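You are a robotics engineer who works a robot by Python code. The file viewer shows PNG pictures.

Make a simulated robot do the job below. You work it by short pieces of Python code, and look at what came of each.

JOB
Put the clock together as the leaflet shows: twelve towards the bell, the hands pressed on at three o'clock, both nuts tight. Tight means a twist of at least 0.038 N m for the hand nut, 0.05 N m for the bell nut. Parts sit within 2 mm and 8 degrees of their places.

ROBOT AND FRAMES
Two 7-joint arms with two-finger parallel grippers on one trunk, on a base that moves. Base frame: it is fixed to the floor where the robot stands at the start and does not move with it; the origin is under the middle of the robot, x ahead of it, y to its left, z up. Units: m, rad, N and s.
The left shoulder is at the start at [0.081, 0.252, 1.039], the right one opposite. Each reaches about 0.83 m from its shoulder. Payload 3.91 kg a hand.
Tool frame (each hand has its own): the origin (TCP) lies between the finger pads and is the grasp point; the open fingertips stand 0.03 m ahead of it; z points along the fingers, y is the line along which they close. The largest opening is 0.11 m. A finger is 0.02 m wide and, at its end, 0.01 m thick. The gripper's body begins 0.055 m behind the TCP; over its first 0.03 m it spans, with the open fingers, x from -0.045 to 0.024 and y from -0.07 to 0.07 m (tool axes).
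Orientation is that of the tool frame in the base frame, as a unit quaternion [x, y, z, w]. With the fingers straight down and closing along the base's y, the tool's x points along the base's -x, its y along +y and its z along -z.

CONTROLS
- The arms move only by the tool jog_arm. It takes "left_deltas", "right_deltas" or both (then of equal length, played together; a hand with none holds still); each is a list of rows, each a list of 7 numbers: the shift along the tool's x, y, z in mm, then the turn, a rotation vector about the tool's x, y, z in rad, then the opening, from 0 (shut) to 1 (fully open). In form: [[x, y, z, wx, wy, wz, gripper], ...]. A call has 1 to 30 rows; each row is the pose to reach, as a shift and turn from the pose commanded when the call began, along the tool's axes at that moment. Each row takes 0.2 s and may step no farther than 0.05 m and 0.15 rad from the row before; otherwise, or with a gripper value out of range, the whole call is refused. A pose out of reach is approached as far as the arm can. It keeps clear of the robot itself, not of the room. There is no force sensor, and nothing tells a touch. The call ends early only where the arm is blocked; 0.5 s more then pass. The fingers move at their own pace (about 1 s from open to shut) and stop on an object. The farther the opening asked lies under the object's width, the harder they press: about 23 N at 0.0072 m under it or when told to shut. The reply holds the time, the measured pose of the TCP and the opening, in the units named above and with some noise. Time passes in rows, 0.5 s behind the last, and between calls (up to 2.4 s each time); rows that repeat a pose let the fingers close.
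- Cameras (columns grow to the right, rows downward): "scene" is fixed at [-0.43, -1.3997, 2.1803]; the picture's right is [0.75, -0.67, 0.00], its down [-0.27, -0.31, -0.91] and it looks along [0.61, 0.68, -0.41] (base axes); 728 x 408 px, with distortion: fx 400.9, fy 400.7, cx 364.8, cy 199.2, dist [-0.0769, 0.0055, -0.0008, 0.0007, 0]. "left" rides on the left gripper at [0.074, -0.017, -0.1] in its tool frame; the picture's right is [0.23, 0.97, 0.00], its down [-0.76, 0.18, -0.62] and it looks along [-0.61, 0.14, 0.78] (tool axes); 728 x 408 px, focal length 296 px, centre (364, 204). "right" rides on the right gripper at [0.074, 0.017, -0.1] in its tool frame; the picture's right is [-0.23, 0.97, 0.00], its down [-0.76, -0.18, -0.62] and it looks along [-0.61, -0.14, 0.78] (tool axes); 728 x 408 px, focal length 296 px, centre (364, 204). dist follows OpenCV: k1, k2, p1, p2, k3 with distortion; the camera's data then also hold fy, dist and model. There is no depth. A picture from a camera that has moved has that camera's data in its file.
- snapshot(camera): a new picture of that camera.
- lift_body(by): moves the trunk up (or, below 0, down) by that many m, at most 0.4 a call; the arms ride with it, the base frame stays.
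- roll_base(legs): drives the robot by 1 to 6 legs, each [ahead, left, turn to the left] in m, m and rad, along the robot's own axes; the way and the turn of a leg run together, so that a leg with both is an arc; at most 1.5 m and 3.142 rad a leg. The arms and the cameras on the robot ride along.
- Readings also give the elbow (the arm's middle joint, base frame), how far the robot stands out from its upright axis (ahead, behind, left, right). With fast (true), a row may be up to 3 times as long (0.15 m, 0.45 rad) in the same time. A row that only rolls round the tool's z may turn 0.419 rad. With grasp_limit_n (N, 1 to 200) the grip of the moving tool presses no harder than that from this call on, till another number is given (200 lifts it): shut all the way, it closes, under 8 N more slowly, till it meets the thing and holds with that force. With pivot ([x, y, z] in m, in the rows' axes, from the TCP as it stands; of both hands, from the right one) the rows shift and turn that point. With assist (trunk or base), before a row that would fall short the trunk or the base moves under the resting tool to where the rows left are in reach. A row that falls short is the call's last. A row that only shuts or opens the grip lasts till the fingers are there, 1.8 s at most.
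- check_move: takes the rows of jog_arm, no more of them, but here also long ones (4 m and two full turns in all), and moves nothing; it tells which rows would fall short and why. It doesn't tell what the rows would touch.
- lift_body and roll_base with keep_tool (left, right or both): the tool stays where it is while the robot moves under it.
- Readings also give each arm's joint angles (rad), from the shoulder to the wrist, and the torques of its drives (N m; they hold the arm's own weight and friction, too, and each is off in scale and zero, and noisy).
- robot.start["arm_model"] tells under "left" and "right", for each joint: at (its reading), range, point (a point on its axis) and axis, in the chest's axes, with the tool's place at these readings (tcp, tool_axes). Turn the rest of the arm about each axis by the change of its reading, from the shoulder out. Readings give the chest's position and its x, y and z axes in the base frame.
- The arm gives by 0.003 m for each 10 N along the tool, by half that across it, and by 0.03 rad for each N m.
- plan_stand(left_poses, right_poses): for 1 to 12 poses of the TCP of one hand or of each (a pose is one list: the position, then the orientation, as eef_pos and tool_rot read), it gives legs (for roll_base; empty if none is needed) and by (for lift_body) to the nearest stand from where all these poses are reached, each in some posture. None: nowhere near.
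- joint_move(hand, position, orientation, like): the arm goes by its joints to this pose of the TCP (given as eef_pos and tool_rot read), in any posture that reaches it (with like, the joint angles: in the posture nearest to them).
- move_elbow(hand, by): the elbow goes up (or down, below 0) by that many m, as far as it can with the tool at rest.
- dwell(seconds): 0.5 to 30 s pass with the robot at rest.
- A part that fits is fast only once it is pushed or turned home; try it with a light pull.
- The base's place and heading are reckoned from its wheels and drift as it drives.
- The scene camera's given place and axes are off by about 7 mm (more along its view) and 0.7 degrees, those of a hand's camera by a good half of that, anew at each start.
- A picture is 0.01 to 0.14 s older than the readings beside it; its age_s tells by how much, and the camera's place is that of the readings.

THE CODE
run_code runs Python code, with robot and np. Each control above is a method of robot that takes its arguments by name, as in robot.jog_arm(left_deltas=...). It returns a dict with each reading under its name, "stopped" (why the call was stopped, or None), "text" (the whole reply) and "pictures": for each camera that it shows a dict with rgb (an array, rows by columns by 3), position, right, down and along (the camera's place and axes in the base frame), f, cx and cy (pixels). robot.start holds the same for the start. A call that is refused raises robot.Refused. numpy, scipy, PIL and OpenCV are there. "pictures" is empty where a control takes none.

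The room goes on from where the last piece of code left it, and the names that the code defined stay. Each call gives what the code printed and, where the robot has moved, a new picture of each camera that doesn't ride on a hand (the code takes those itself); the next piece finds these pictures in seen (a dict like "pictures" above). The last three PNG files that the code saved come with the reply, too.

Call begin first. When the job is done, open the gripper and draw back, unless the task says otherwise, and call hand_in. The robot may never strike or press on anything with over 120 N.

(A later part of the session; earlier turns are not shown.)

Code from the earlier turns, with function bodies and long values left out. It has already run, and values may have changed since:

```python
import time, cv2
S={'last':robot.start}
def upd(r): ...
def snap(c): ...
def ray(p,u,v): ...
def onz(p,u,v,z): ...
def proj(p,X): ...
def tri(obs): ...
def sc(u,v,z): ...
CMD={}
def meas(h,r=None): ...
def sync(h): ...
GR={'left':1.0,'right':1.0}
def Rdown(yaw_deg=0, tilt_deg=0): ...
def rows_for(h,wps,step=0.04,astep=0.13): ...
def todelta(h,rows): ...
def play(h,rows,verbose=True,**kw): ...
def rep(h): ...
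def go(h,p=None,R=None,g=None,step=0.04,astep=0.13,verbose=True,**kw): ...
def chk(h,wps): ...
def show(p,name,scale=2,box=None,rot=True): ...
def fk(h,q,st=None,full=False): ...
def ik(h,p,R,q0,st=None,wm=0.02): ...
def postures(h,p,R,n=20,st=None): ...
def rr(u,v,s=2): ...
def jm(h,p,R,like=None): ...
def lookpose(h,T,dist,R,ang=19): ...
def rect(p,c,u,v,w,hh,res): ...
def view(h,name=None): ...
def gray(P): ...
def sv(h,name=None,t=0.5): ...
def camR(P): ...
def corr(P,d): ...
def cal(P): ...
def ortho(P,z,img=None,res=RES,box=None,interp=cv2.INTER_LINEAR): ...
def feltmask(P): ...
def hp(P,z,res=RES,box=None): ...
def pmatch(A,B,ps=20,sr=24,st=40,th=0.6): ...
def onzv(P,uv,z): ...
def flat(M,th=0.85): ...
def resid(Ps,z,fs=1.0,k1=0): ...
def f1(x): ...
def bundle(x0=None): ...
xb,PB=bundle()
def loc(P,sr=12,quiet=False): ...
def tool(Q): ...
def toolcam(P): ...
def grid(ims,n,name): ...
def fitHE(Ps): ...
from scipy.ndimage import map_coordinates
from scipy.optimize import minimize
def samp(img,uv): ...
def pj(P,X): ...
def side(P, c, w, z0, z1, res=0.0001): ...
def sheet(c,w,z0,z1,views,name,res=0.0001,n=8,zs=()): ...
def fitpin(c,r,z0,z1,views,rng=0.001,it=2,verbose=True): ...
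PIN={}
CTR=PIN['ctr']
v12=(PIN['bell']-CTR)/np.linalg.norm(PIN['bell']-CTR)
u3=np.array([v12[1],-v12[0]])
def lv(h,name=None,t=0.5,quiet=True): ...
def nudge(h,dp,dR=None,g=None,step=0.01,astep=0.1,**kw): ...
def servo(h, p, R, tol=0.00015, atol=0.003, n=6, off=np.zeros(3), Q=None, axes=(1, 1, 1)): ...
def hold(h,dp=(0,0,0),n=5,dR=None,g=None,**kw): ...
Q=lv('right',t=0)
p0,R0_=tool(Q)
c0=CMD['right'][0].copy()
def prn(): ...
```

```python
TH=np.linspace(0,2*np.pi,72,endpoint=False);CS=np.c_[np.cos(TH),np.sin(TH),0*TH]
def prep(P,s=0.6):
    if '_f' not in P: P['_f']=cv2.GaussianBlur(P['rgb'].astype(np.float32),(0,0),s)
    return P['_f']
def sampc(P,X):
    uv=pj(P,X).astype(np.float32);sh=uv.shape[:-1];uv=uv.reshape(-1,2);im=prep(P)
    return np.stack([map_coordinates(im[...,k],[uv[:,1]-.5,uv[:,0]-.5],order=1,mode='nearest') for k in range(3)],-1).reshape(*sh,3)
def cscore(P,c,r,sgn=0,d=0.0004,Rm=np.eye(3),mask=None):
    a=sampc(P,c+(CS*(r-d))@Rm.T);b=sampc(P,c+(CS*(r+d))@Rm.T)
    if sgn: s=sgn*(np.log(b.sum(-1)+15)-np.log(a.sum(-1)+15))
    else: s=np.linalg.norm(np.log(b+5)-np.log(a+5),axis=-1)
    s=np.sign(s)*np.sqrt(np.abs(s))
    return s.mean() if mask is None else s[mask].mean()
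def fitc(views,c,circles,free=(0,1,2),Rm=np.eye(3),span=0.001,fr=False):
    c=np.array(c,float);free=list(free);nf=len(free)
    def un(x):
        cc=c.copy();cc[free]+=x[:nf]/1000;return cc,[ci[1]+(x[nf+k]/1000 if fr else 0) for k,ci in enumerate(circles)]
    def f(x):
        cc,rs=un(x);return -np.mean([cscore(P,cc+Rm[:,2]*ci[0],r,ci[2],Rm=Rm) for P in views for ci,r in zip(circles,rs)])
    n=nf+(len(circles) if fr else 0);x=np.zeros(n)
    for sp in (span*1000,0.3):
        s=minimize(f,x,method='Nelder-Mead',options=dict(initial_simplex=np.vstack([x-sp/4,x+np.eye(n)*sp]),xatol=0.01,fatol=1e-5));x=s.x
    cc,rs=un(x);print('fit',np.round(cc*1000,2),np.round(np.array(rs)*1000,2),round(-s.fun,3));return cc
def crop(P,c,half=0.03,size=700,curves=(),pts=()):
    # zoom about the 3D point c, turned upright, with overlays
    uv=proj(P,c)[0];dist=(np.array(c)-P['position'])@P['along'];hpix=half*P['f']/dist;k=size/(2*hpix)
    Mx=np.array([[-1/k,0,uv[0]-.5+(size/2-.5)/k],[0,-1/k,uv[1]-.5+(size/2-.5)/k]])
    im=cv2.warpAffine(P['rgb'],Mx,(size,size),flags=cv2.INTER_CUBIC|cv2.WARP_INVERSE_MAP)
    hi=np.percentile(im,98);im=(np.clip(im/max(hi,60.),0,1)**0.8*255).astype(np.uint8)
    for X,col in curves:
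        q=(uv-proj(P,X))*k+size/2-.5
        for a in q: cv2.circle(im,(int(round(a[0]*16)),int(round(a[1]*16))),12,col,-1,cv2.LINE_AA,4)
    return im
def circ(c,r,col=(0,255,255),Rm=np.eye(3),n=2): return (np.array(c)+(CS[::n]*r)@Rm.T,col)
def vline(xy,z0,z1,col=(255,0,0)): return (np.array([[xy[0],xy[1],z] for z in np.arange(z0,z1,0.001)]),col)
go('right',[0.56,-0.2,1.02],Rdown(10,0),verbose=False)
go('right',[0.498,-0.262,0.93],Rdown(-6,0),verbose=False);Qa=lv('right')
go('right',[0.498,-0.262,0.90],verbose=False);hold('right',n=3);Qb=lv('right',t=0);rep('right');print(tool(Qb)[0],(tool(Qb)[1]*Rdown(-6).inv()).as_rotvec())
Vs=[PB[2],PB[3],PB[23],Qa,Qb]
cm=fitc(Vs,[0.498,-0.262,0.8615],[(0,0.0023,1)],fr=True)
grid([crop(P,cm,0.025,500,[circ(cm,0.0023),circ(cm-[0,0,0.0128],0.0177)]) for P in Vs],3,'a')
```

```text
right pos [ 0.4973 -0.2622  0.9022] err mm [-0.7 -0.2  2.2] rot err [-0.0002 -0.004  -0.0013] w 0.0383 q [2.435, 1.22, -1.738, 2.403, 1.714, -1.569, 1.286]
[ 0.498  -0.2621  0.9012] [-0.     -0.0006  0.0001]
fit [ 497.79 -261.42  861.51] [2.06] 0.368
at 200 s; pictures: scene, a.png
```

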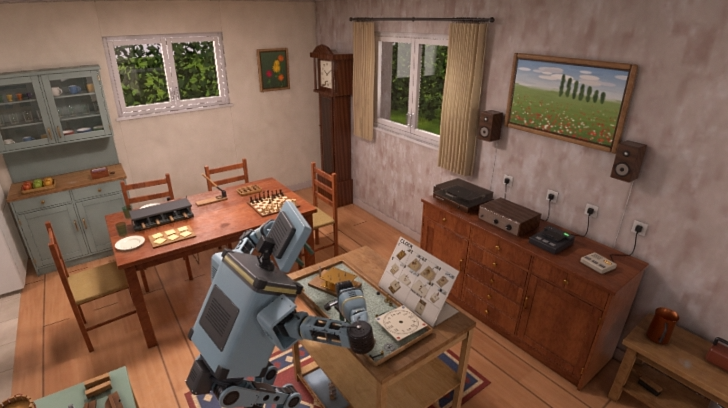

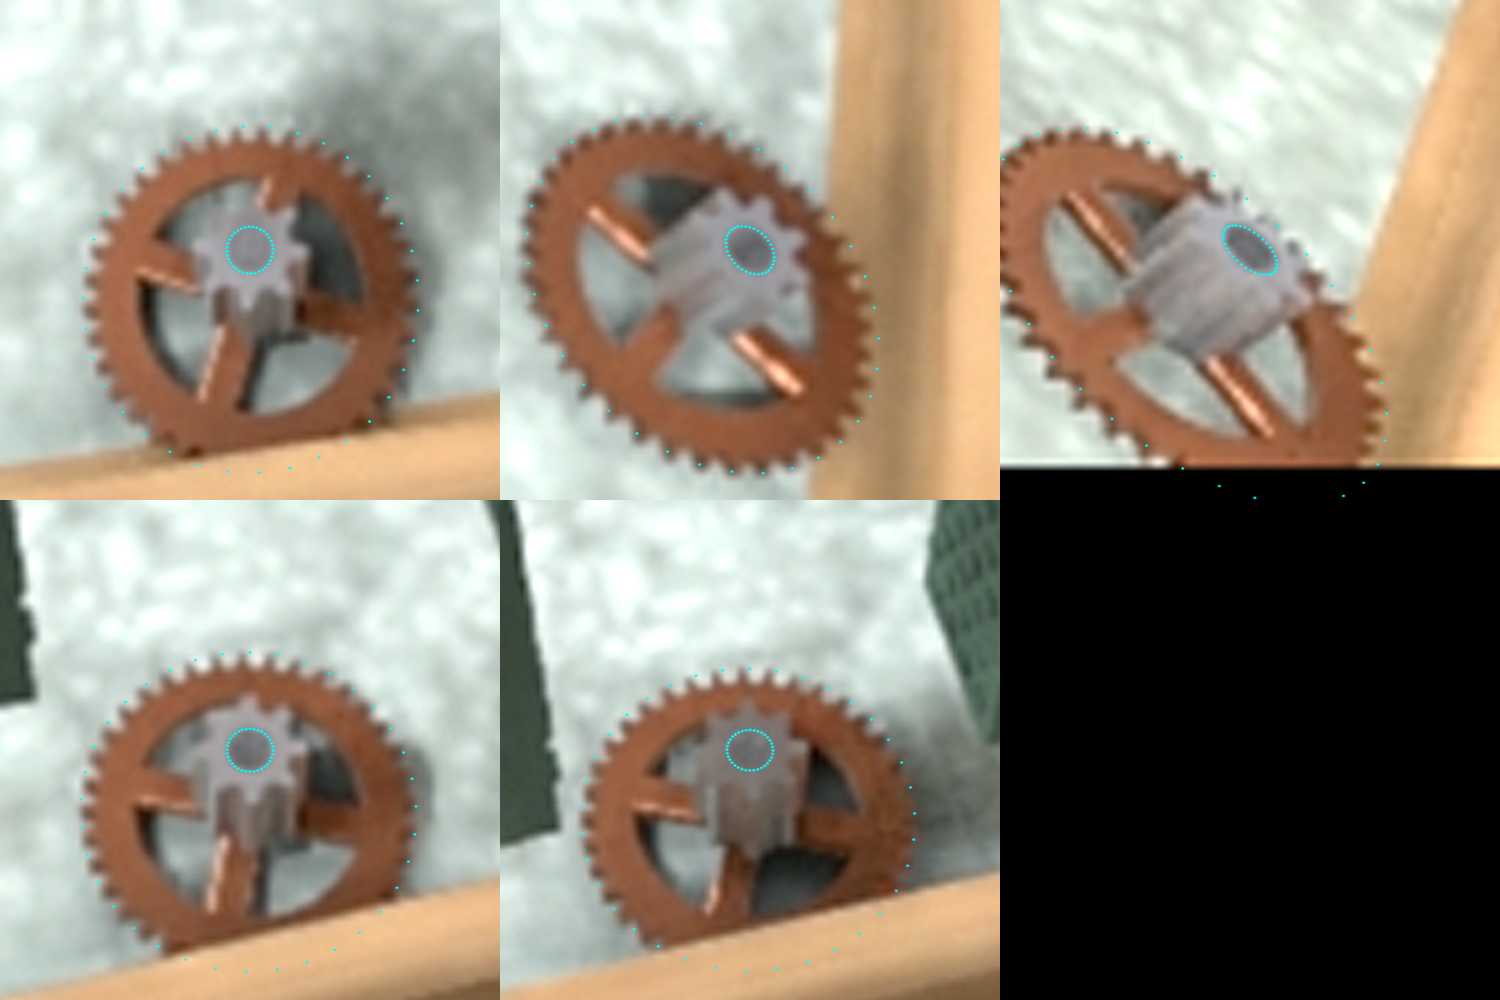

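```python
def where(h,R=None,t=0):
    Q=lv(h,t=t);p,Rt=tool(Q);print('  tcp',np.round(p*1000,2),'vis-cmd',np.round((p-CMD[h][0])*1000,2),'rot',np.round((Rt*(R or CMD[h][1]).inv()).as_rotvec()*1000,1),'n',Q.get('n'),'w',S['last'][h+'_gripper_width']);return Q
def aim(h,p,off=(0,0,0),tol=0.0004,ztol=0.0007,n=5,Q=None,gain=0.7):
    # steer the tool-frame point 'off' to p; the arm jumps by ~0.5-1 mm, so retry until close
    for i in range(n+1):
        if Q is None or i>0: Q=lv(h,t=0)
        tp,tR=tool(Q);e=np.array(p)-(tp+tR.apply(off))
        print('  aim err',np.round(e*1000,2),'n',Q.get('n'))
        if not Q['ok'] or (np.linalg.norm(e[:2])<tol and abs(e[2])<ztol) or i==n: return Q
        hold(h,e*(1 if np.linalg.norm(e)>0.002 else gain),n=2) if np.linalg.norm(e)<0.004 else (nudge(h,e,step=0.005),hold(h,n=1))
def grip(h,F=None,g=0.0,n=2):
    kw={} if F is None else dict(grasp_limit_n=F)
    r=play(h,[(CMD[h][0],CMD[h][1],g)]*n,verbose=False,**kw);print('width',r[h+'_gripper_width']);return r
go('right',g=0.2,verbose=False)
Q=aim('right',[cm[0],cm[1],0.8815],tol=0.0006)
grid([crop(Q,cm,0.035,700,[circ(cm,0.0023)])],1,'a')
```

```text
aim err [ -0.25   0.66 -19.71] n 202
  aim err [-0.5  -0.62  0.77] n 141
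  aim err [ 0.22  0.24 -0.33] n 141
at 202 s; pictures: scene, a.png
```

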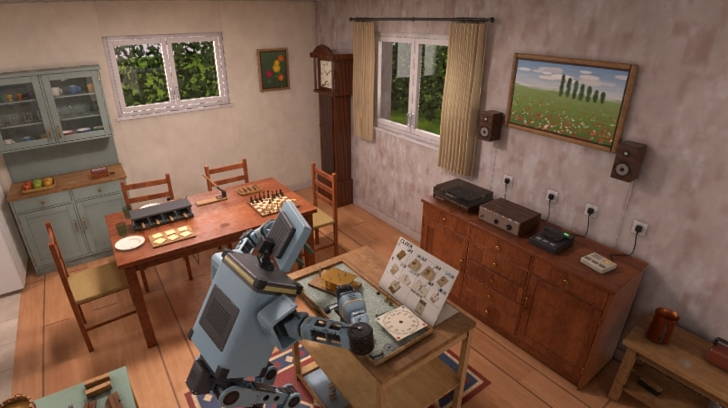

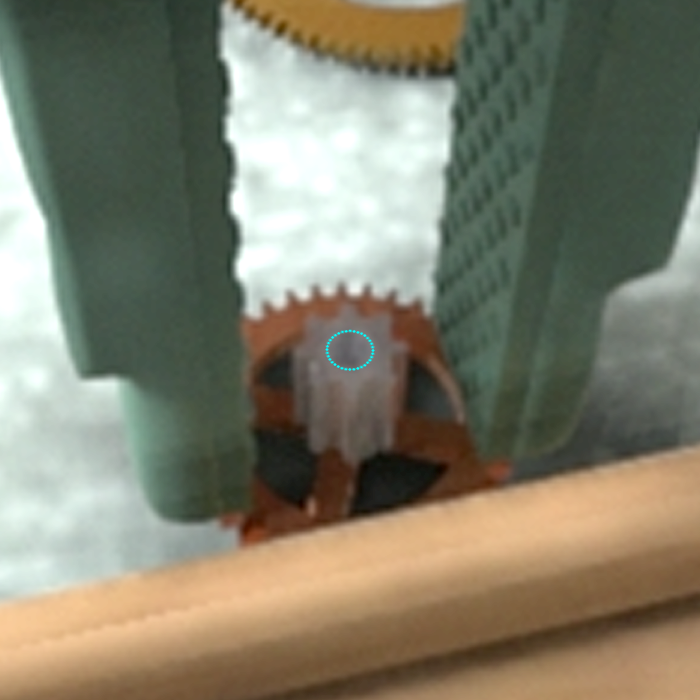

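```python
grip('right',10,n=3)
Q1=where('right');tp,tR=tool(Q1)
c1=fitc([Q1],cm,[(0,0.0021,1)],free=(0,1))
off=tR.inv().apply(c1-tp);print('top in tool',off*1000)
nudge('right',[0.002,0,0.01],step=0.005);nudge('right',[0.02,0,0.04],step=0.02)
Q2=where('right',t=0.5);T2=toolcam(Q2)
FL=np.diag([1.,-1,-1])
o2=fitc([T2],off,[(0,0.0021,1)],free=(0,1),Rm=FL)
grid([crop(Q1,c1,0.03,700,[circ(c1,0.0023)]),crop(T2,o2,0.03,700,[circ(o2,0.0023),circ(o2+[0,0,0.0128],0.0177)])],2,'a')
```

```text
width 0.0075
  tcp [ 497.61 -261.63  881.75] vis-cmd [0.21 0.14 0.92] rot [ 0.1 -0.7 -0. ] n 155 w 0.0075
fit [ 499.67 -258.52  861.51] [2.1] 0.211
top in tool [-1.7053  3.3005 20.2397]
  tcp [ 519.08 -262.43  932.98] vis-cmd [-0.31 -0.66  2.14] rot [-0.2 -1.   0.3] n 364 w 0.0075
fit [-2.11  2.72 20.24] [2.1] 0.168
at 206 s; pictures: scene, a.png
```

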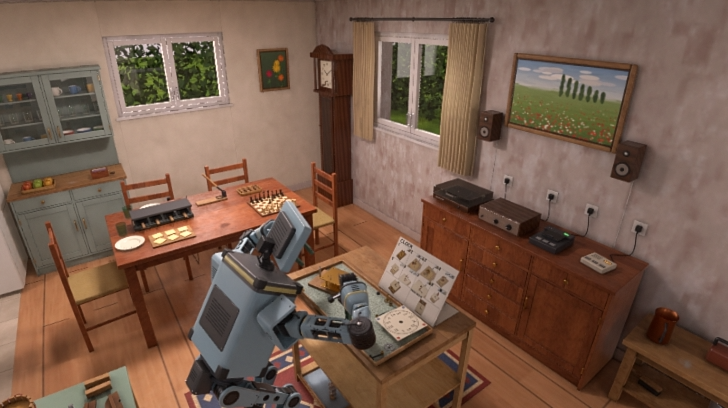

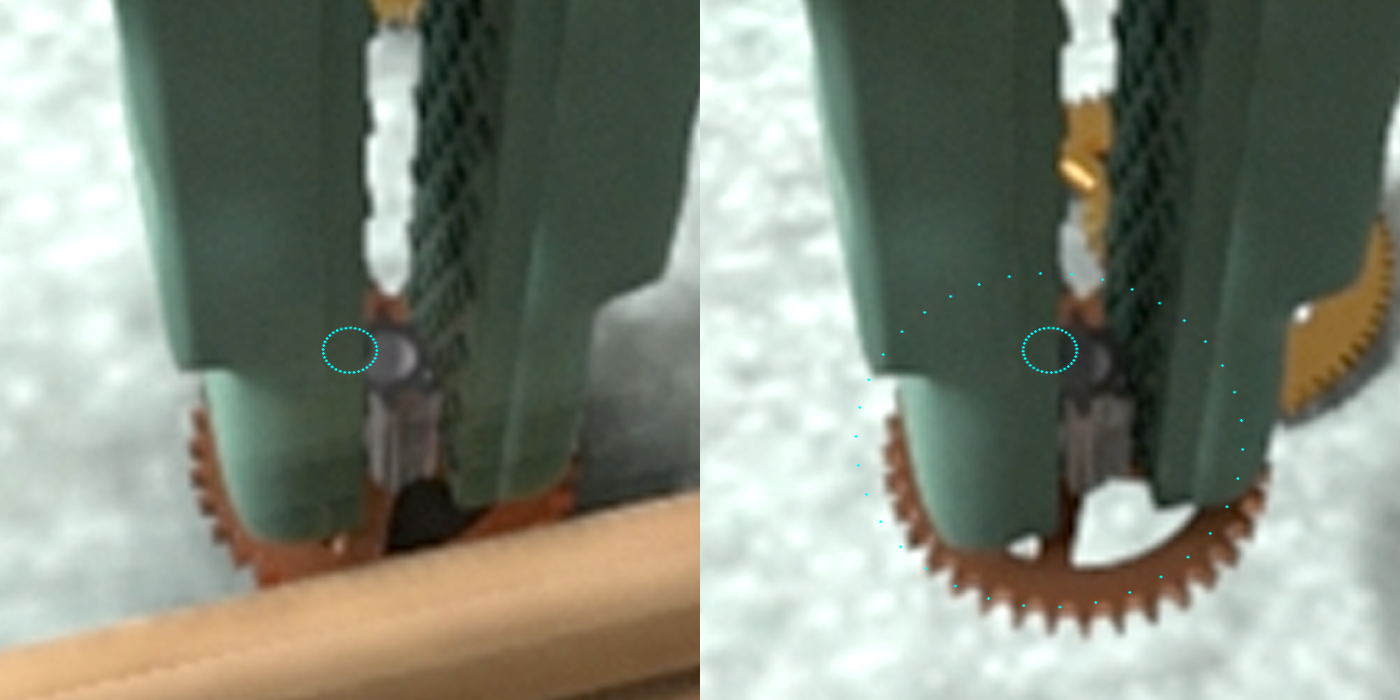

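```python
off=tR.inv().apply(cm-tp);off[1]=0;print(off*1000)
im1=crop(T2,off+[0,0,0.008],0.025,750,[circ(off,0.0023),circ(off+[0,0,0.0128],0.0177,n=1),circ(off+[0,0,0.0128],0.0122,n=1)])
go('right',[0.56,-0.2,1.03],Rdown(15,0),verbose=False)
go('right',[*(PIN['mn']+[-0.006,-0.012]),1.025],Rdown(50,0),verbose=False)
go('right',[*(PIN['mn']+[-0.003,-0.005]),0.99],step=0.01,verbose=False);hold('right',n=3)
Q=where('right');QL=lv('left',t=0,quiet=False);tp,tR=tool(Q);top=tp+tR.apply(off)
cv=[circ(top,0.0023),circ(top-[0,0,0.0128],0.0177,n=1),vline(PIN['mn'],0.917,0.938),vline(CTR,0.917,0.976)]
grid([im1,crop(QL,top-[0,0,0.015],0.04,750,cv)],2,'a');show(QL,'b');show(Q,'c')
```

```text
[-0.1393  0.     20.2382]
  tcp [669.68 -12.39 990.74] vis-cmd [-1.04 -0.04  0.74] rot [-2.8 -2.9 -0.8] n 184 w 0.0075
loc left n 382 res 0.039 dpos [-1.61  0.83 -0.25] drot [ 0.1 -1.7  0.5]
at 211 s; pictures: scene, a.png, b.png, c.png
```

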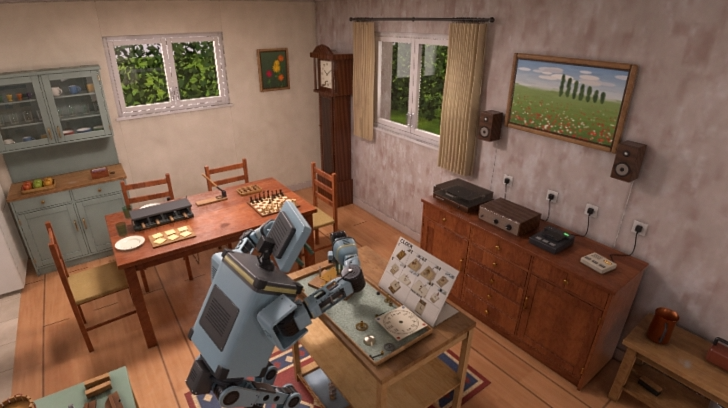

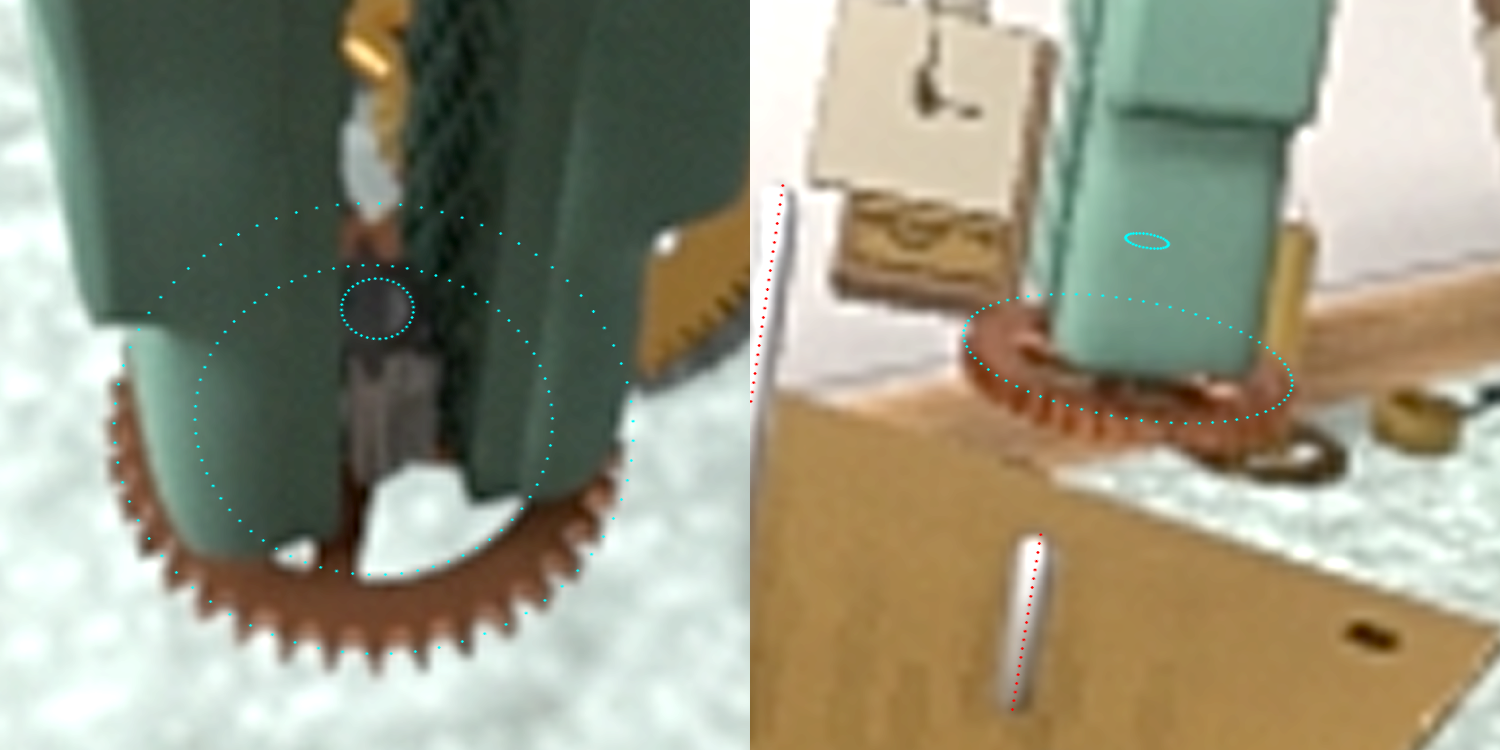

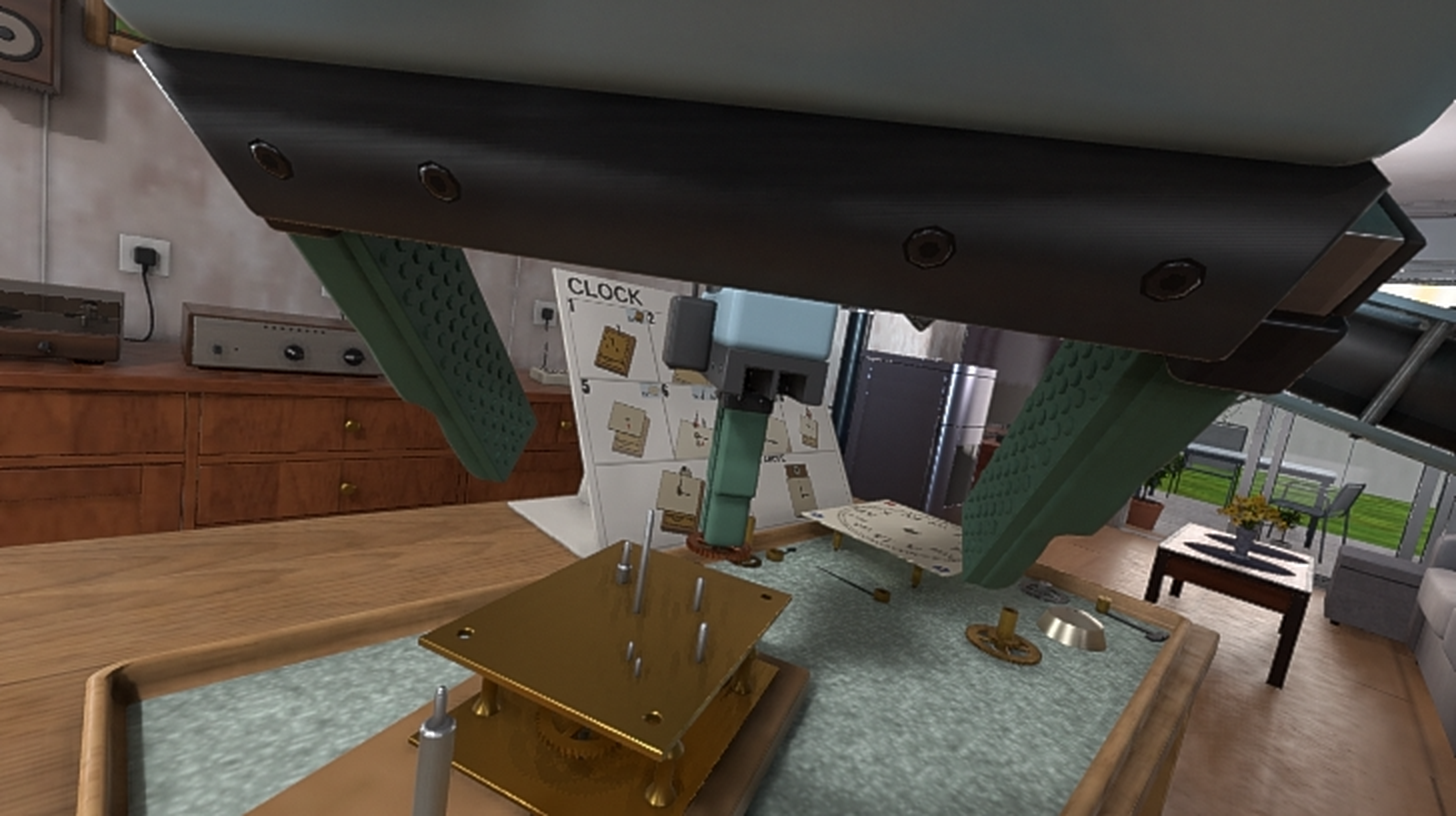

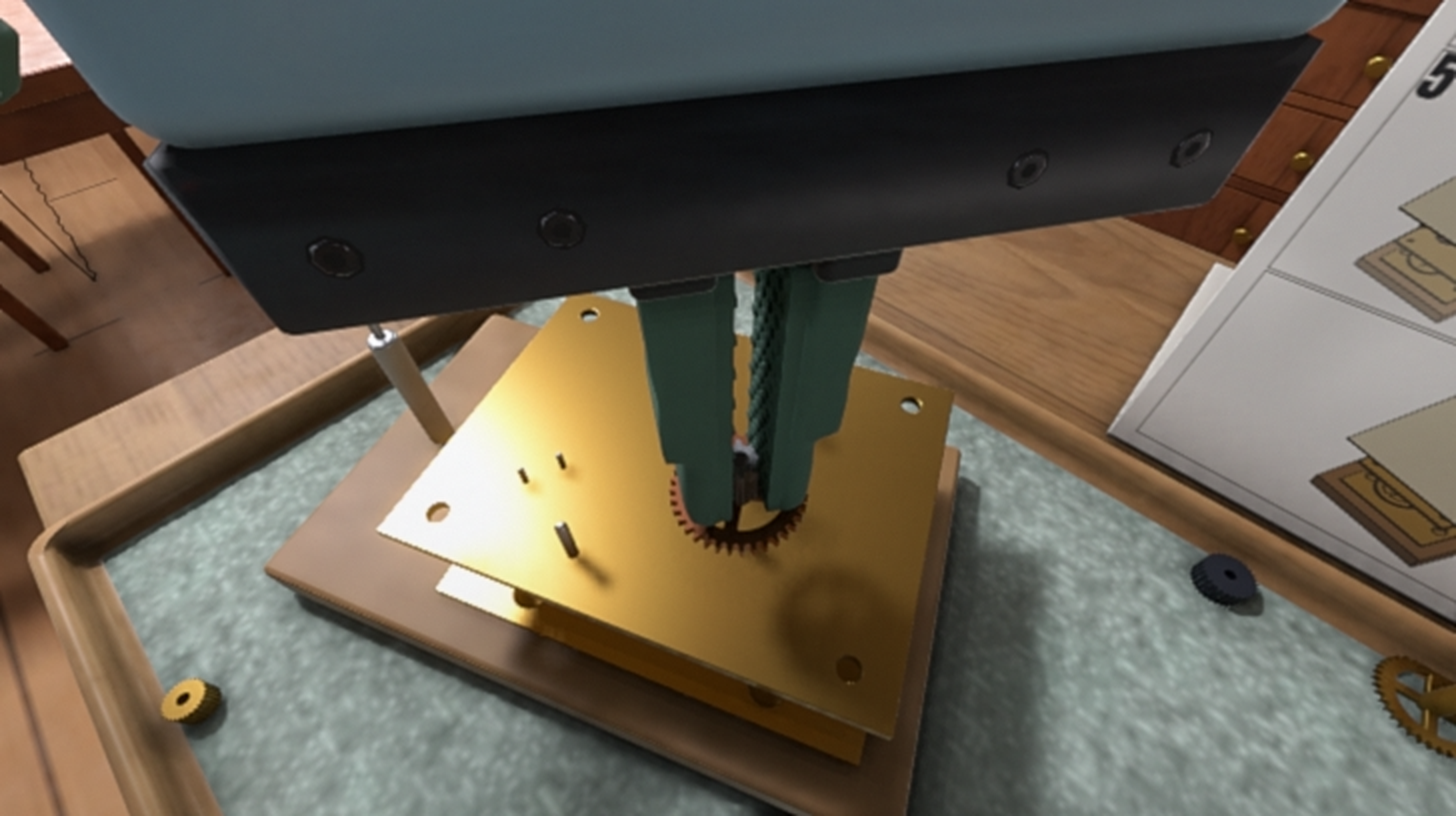

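```python
bot=np.array([-0.0001,0.0002,0.0358])
hold('right',dR=Rdown(50)*tool(Q)[1].inv(),n=2)
aim('right',[*PIN['mn'],0.943],bot,tol=0.001,ztol=0.0015)
Q=aim('right',[*PIN['mn'],0.9392],bot,tol=0.00035)
def stepdown(h,xy,bot,dzs,fix=0.5):
    for dz in dzs:
        hold(h,[0,0,-dz/1000],n=2);Q=lv(h,t=0);tp,tR=tool(Q);b=tp+tR.apply(bot)
        print('  bottom z %.2f'%(b[2]*1000),'lat',np.round((b[:2]-xy)*1000,2),'vis-cmd',np.round((tp-CMD[h][0])*1000,2),'rot',np.round((tR*CMD[h][1].inv()).as_rotvec()*1000,1),'w',S['last'][h+'_gripper_width'],'tq',S['last'][h+'_joint torques'][:4])
    return Q
Q=stepdown('right',PIN['mn'],bot,[3,3])
def both(Q,bot,circles,half=0.035,extra=()):
    h=Q['h'];QL=lv('left' if h=='right' else 'right',t=0);tp,tR=tool(Q);b=tp+tR.apply(bot)
    cv=[circ(b+[0,0,dz],r,n=1 if r>0.008 else 3) for dz,r in circles]+list(extra)
    grid([crop(Q,b+[0,0,0.005],half,750,cv),crop(QL,b+[0,0,0.0],half,750,cv)],2,'a');return QL
QL=both(Q,bot,[(0.0156,0.0023),(0.0033,0.0176)],extra=[vline(PIN['mn'],0.917,0.938),vline(CTR,0.917,0.976)])
```

```text
aim err [  4.12   4.79 -11.95] n 184
  aim err [-0.13 -0.17 -0.51] n 167
  aim err [-0.12 -0.16 -4.31] n 168
  aim err [-0.13 -0.21  0.58] n 166
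  bottom z 936.10 lat [0.18 0.19] vis-cmd [-0.6   0.24  1.16] rot [ 0.   0.7 -1.7] w 0.0075 tq [18.36, 1.22, 6.11, -1.04]
  bottom z 932.78 lat [ 0.54 -0.36] vis-cmd [-0.23 -0.3   0.84] rot [-0.   1.  -1.5] w 0.0075 tq [18.6, 1.38, 6.17, -1.66]
at 215 s; pictures: scene, a.png
```

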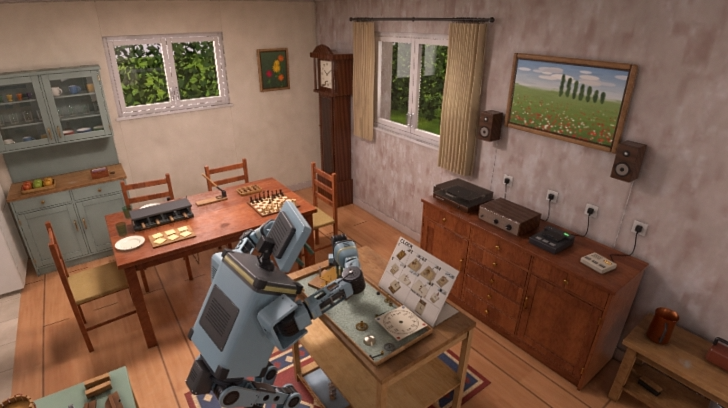

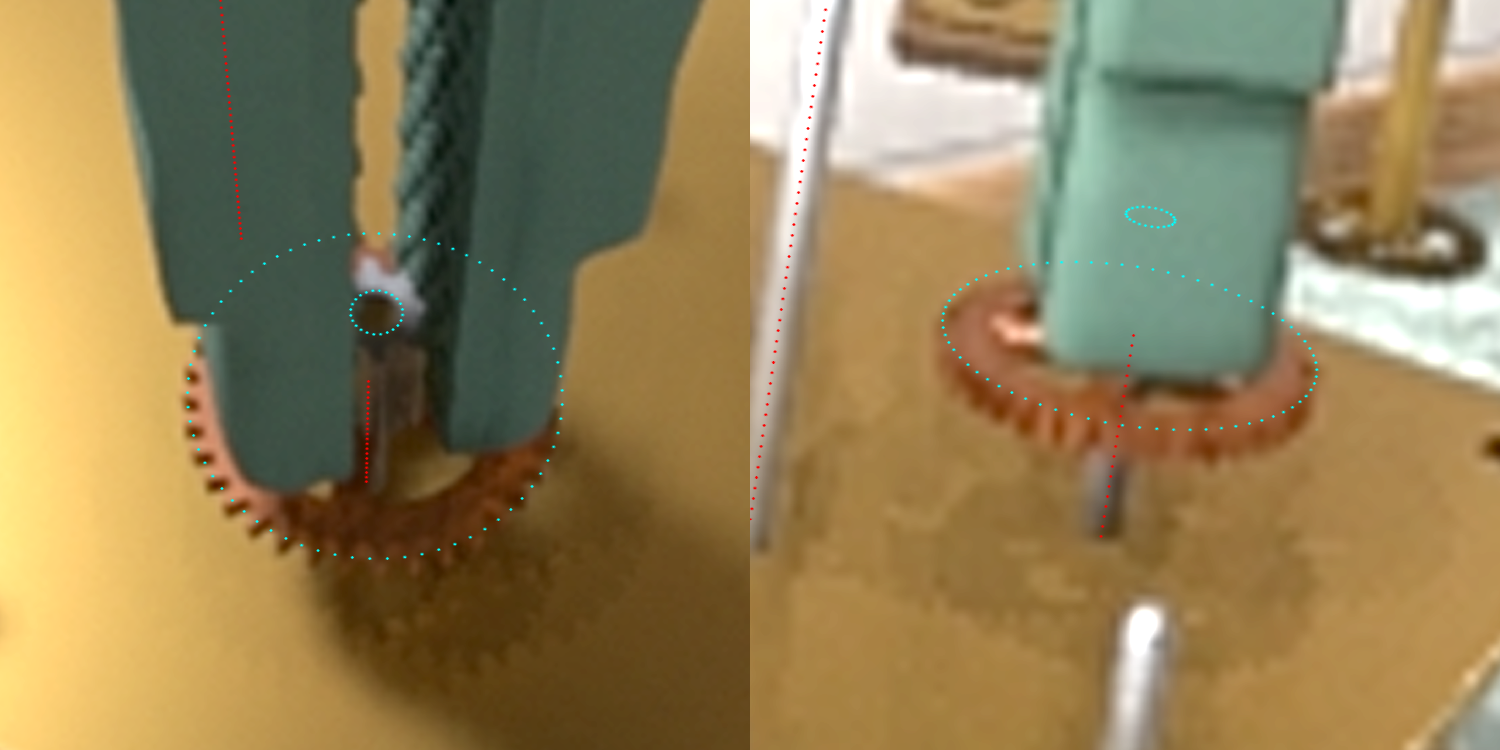

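```python
Q=stepdown('right',PIN['mn'],bot,[4,4,4,3])
QL=both(Q,bot,[(0.0156,0.0023),(0.0033,0.0176)],extra=[vline(PIN['mn'],0.917,0.938),vline(CTR,0.917,0.976)])
```

```text
bottom z 928.56 lat [ 0.52 -0.4 ] vis-cmd [-0.26 -0.34  0.62] rot [-0.1  0.7 -1.6] w 0.0075 tq [18.54, 1.31, 6.17, -1.16]
  bottom z 925.01 lat [ 0.51 -0.32] vis-cmd [-0.28 -0.27  1.07] rot [ 0.3  0.5 -1.5] w 0.0075 tq [18.4, 1.27, 6.27, -1.11]
  bottom z 920.83 lat [ 0.5  -0.24] vis-cmd [-0.28 -0.19  0.89] rot [ 0.4  0.6 -1.5] w 0.0075 tq [18.69, 1.29, 6.39, -1.1]
  bottom z 918.25 lat [0.5 0. ] vis-cmd [-0.26  0.08  1.31] rot [-0.4  1.2 -1.6] w 0.0075 tq [18.66, 0.71, 6.39, -1.31]
at 217 s; pictures: scene, a.png
```

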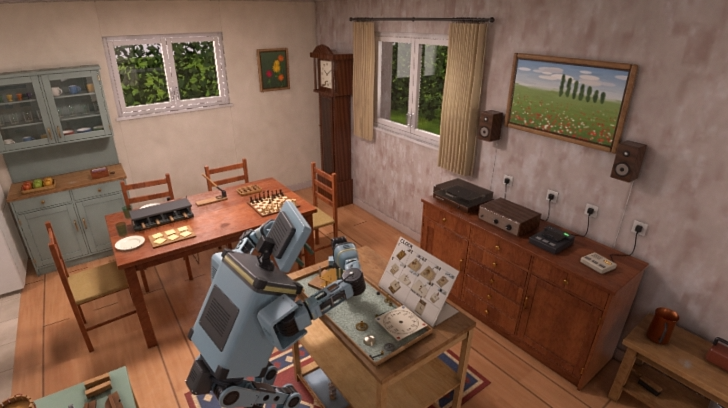

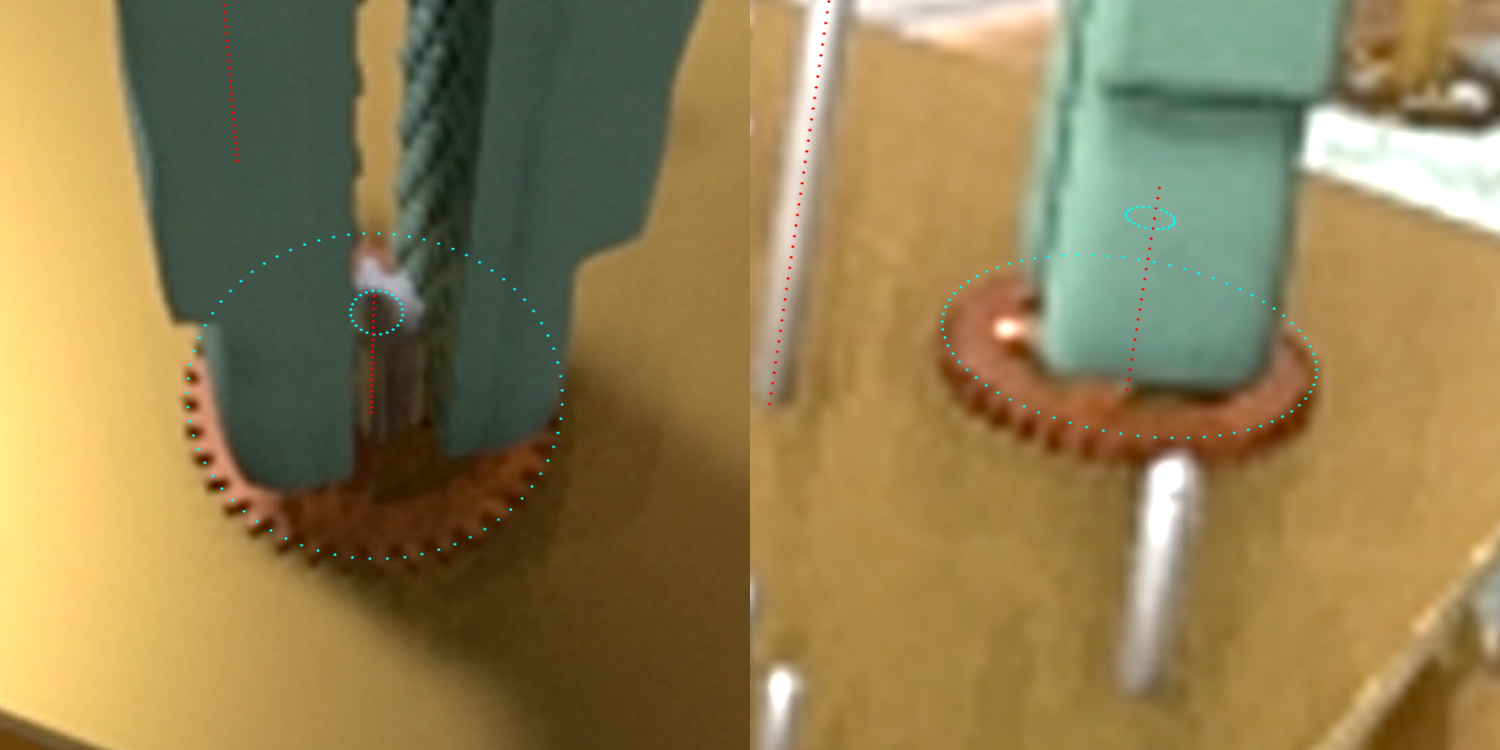

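```python
Q=stepdown('right',PIN['mn'],bot,[1.3,1.2])
grip('right',g=0.2)
nudge('right',[0,0,0.03],step=0.01);nudge('right',[0,0,0.045],step=0.02)
Q=where('right',t=0.5);QL=lv('left',t=0)
def clockcv():
    return [circ([*(CTR+a*0.05*u3+b*0.068*v12),0.917],0.0038,(0,255,0),n=4) for a in(-1,1) for b in (-1,1)]+[vline(CTR,0.917,0.976)]
b=np.r_[PIN['mn'],0.917];cv=[circ(b+[0,0,0.0156],0.0023,n=4),circ(b+[0,0,0.0033],0.0176)]+clockcv()
grid([crop(Q,b,0.07,750,cv),crop(QL,b,0.04,750,cv)],2,'a')
```

```text
bottom z 917.85 lat [0.5  0.03] vis-cmd [-0.29  0.09  2.21] rot [-0.1  0.5 -1.8] w 0.0075 tq [18.24, 0.89, 5.9, -0.92]
  bottom z 917.81 lat [0.51 0.06] vis-cmd [-0.3   0.15  3.38] rot [-0.9 -0.3 -2. ] w 0.0075 tq [17.18, -0.21, 5.32, -1.26]
width 0.022
  tcp [ 674.14   -6.67 1025.94] vis-cmd [-0.57  1.04  0.71] rot [-1.  -0.2 -2. ] n 168 w 0.022
at 221 s; pictures: scene, a.png
```

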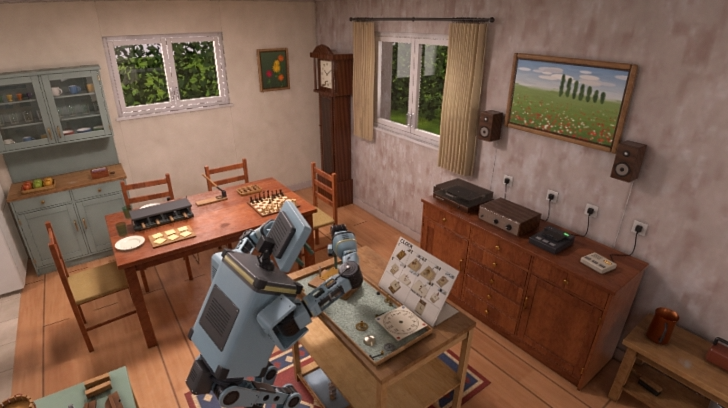

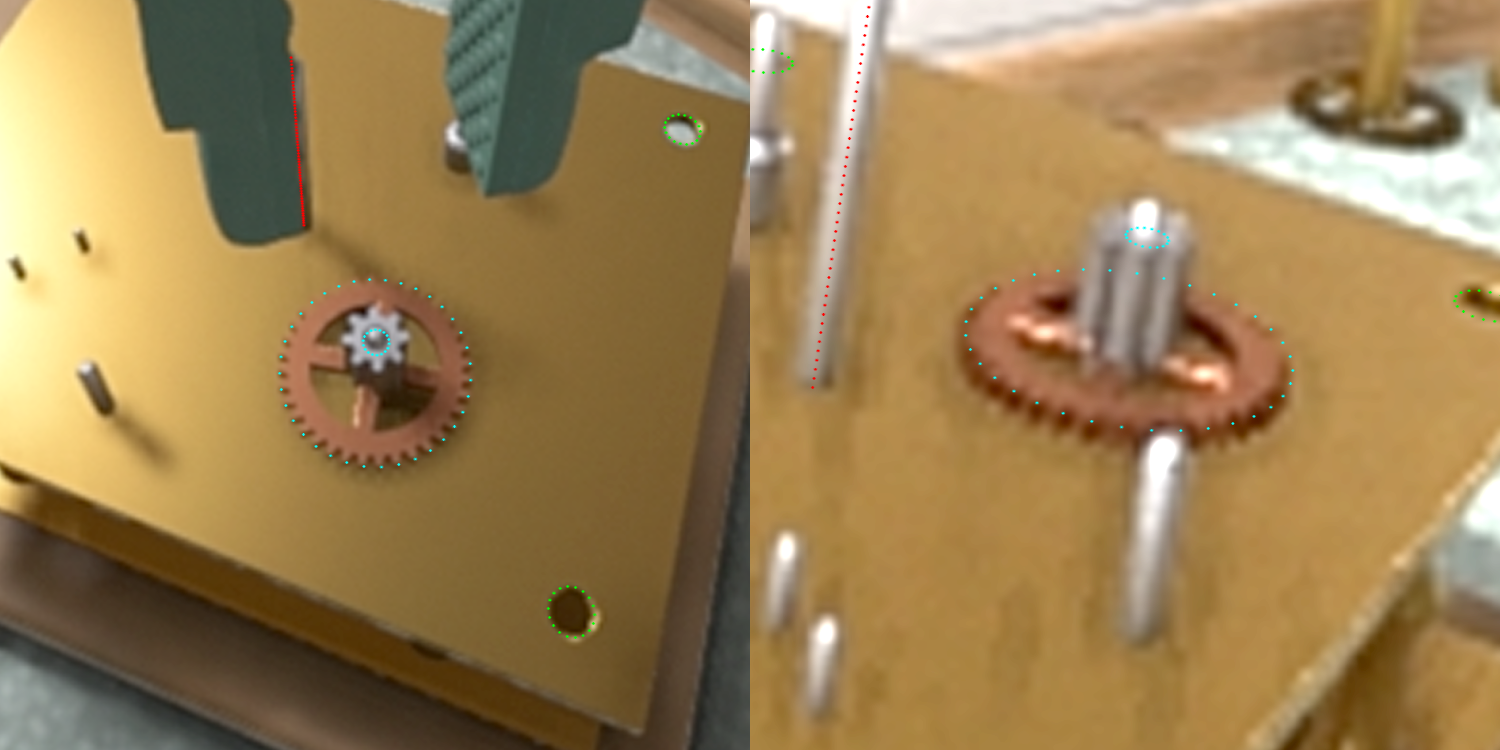

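```python
go('right',[0.70,-0.15,1.03],Rdown(20,0),verbose=False)
go('right',[0.80,-0.238,0.97],Rdown(0,0),g=0.25,verbose=False)
go('right',[0.802,-0.238,0.945],verbose=False);hold('right',n=3);Qb=where('right')
Vs=[PB[3],PB[5],PB[9],PB[10],PB[25],Qb]
cc=fitc(Vs,[0.8042,-0.2375,0.8935],[(0,0.0023,1)],fr=True)
cx_=fitpin(cc,0.004,0.865,0.885,[PB[i] for i in (1,3,5,8,9,11,23,24,25)])
grid([crop(P,cc-[0,0,0.02],0.035,500,[circ(cc,0.0023,n=4),circ(cc-[0,0,0.0442],0.0176)]) for P in Vs],3,'a')
```

```text
tcp [ 801.52 -237.06  946.88] vis-cmd [-0.48  0.94  1.88] rot [-2.3  3.   0.9] n 125 w 0.027
fit [ 805.3  -237.6   892.56] [1.76] 0.687
[ 0.8056 -0.2377] [-0.    0.49  0.42 -0.04  0.64 -0.75  0.46 -0.   -0.51]
at 226 s; pictures: scene, a.png
```

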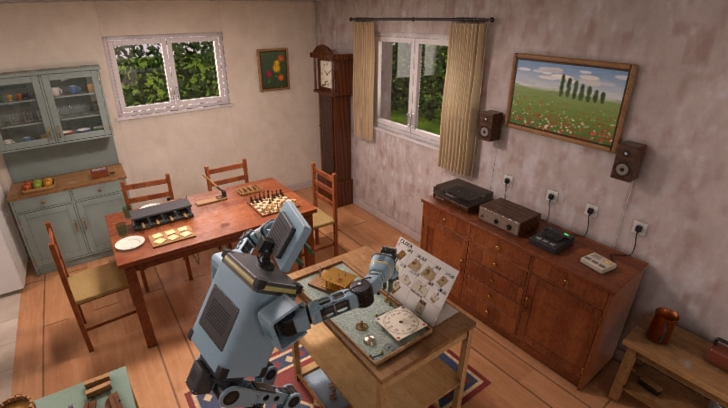

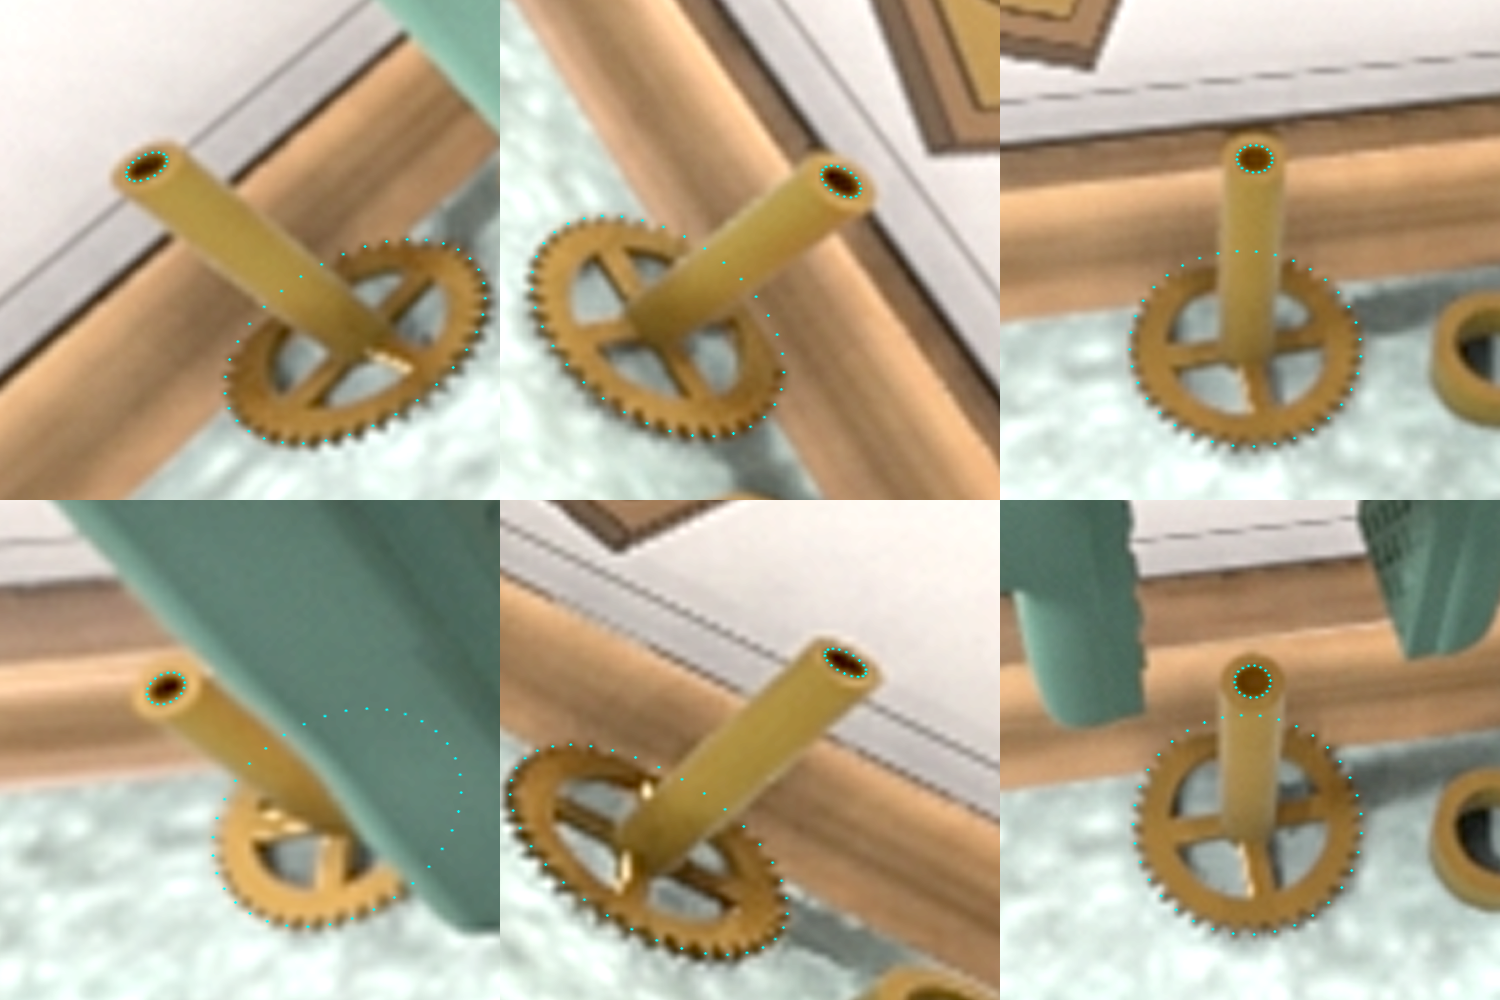

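```python
def level(h,R,Q=None):
    Q=Q or lv(h,t=0);e=R*tool(Q)[1].inv();print('  level',np.round(e.as_rotvec()*1000,1));hold(h,dR=e,n=2)
cc[0]=0.8051
level('right',Rdown(0),Qb)
aim('right',[cc[0],cc[1],0.925],tol=0.001,ztol=0.002)
Q=aim('right',[cc[0],cc[1],0.898],tol=0.0005,ztol=0.001)
grip('right',10,n=3)
Q1=where('right',Rdown(0));tp,tR=tool(Q1)
off=tR.inv().apply(cc-tp);print(off*1000);axis=tR.inv().apply([0,0,-1]);off[1]=0.0002;axis[1]=0
bot=off+axis*0.0467
nudge('right',[-0.002,0,0.012],step=0.004);nudge('right',[-0.02,0,0.04],step=0.02)
Q2=where('right',t=0.5);T2=toolcam(Q2)
im1=crop(T2,off+[0,0,0.025],0.03,750,[circ(off,0.0023,n=4),circ(bot-[0,0,0.003],0.0176,n=1)])
go('right',[0.73,-0.13,1.05],Rdown(25,0),verbose=False)
go('right',[*CTR,1.05],Rdown(45,0),step=0.025,verbose=False);hold('right',n=3)
Q=where('right',Rdown(45));QL=lv('left',t=0);tp,tR=tool(Q);b=tp+tR.apply(bot);print(b)
cv=[circ(b+[0,0,0.003],0.0176,n=1),vline(b,b[2],b[2]+0.03,(0,255,255)),vline(CTR,0.917,0.976)]
grid([im1,crop(QL,b,0.04,750,cv)],2,'a')
```

```text
level [ 2.3 -3.  -0.9]
  aim err [  3.62   1.35 -22.03] n 123
  aim err [ 0.61 -2.02  0.27] n 122
  aim err [-0.2   0.31  0.18] n 118
  aim err [ -0.2    0.31 -26.82] n 118
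  aim err [0.17 0.57 0.57] n 121
  aim err [0.14 0.68 0.37] n 121
  aim err [-0.61  0.06 -0.7 ] n 120
  aim err [ 0.24 -0.89  0.27] n 122
  aim err [0.13 0.7  0.27] n 121
width 0.0072
  tcp [ 804.97 -238.34  897.71] vis-cmd [-1.03 -0.27  0.95] rot [ 4.2 -2.1  0.9] n 123 w 0.0072
[-0.124   0.7184  5.1589]
  tcp [ 784.05 -238.13  949.85] vis-cmd [ 0.05 -0.07  1.09] rot [ 1.8 -0.   1.8] n 165 w 0.0078
  tcp [ 689.75   24.22 1049.63] vis-cmd [-0.19  1.56 -0.37] rot [-0.2  0.7 -3.5] n 129 w 0.0078
[0.6896 0.0244 0.9978]
at 241 s; pictures: scene, a.png
```

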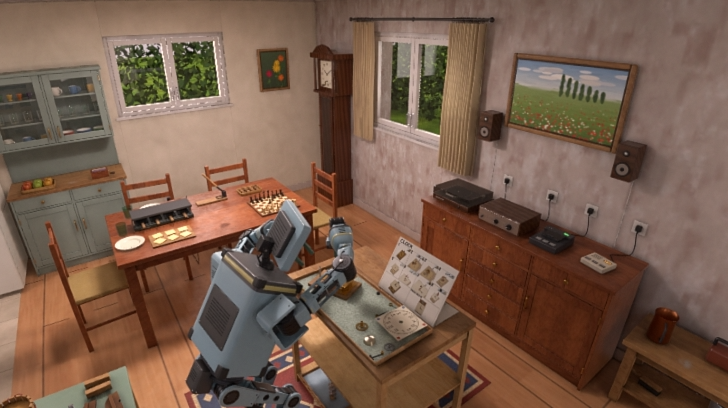

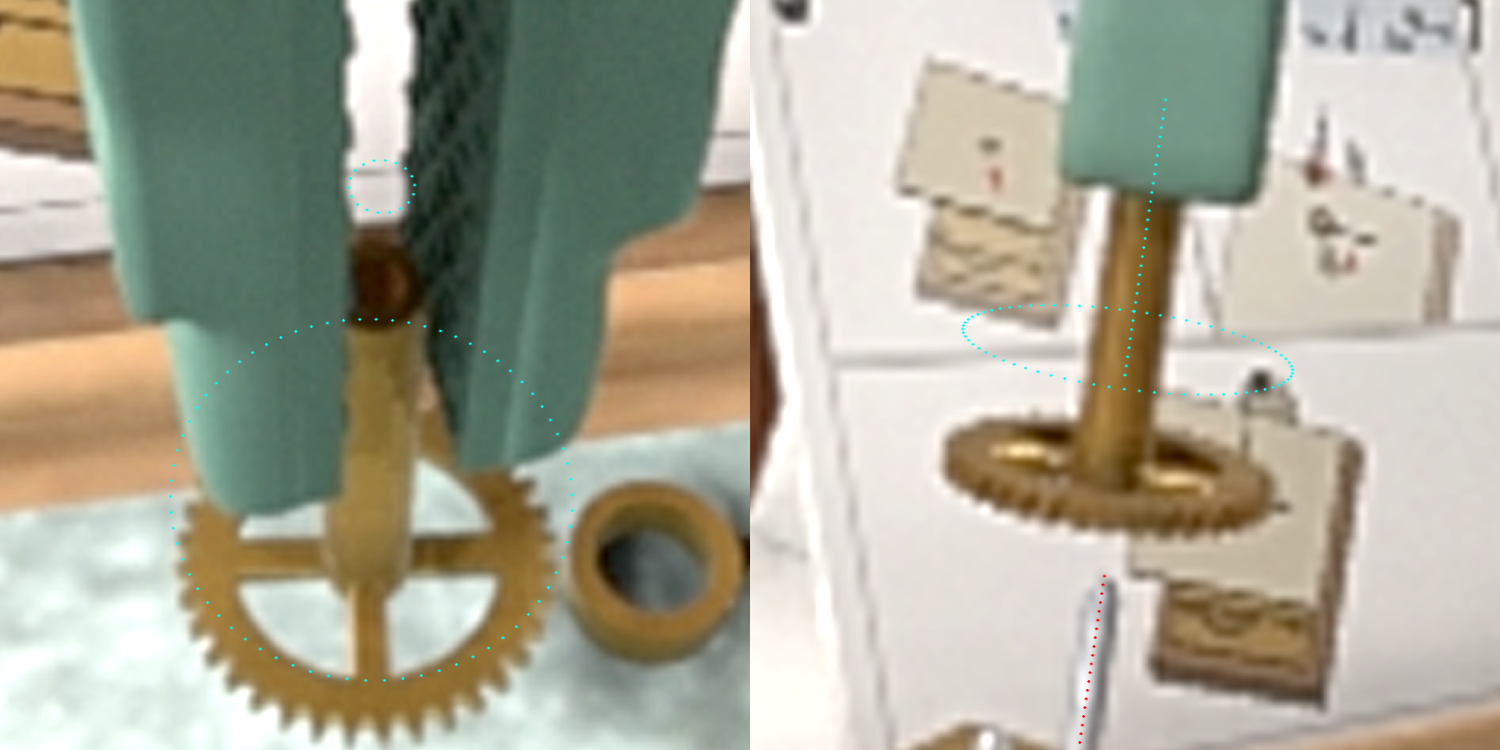

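```python
def intool(P,tp,tR):
    Q=dict(P);Q['position']=tR.inv().apply(P['position']-tp)
    for k in('right','down','along'): Q[k]=tR.inv().apply(P[k])
    return Q
TR=toolcam(Q);TL=intool(QL,tp,tR)
b0=bot+[0,0,0.012]
d=fitc([TR,TL],b0-[0,0,0.003],[(0,0.0170,0)],Rm=FL,span=0.001)
cv=[circ(d,0.0176,n=1),circ(d,0.0122,n=1),circ(d-[0,0,0.0437],0.0023,n=4),(np.array([d-[0,0,z] for z in np.arange(0,0.04,0.001)]),(0,255,255))]
grid([crop(TR,d-[0,0,0.015],0.028,750,cv),crop(TL,d-[0,0,0.012],0.028,750,cv),crop(T2,d-[0,0,0.015],0.028,750,cv)],2,'a')
```

```text
fit [-0.97  1.05 63.09] [17.] 0.435
at 241 s; pictures: a.png
```

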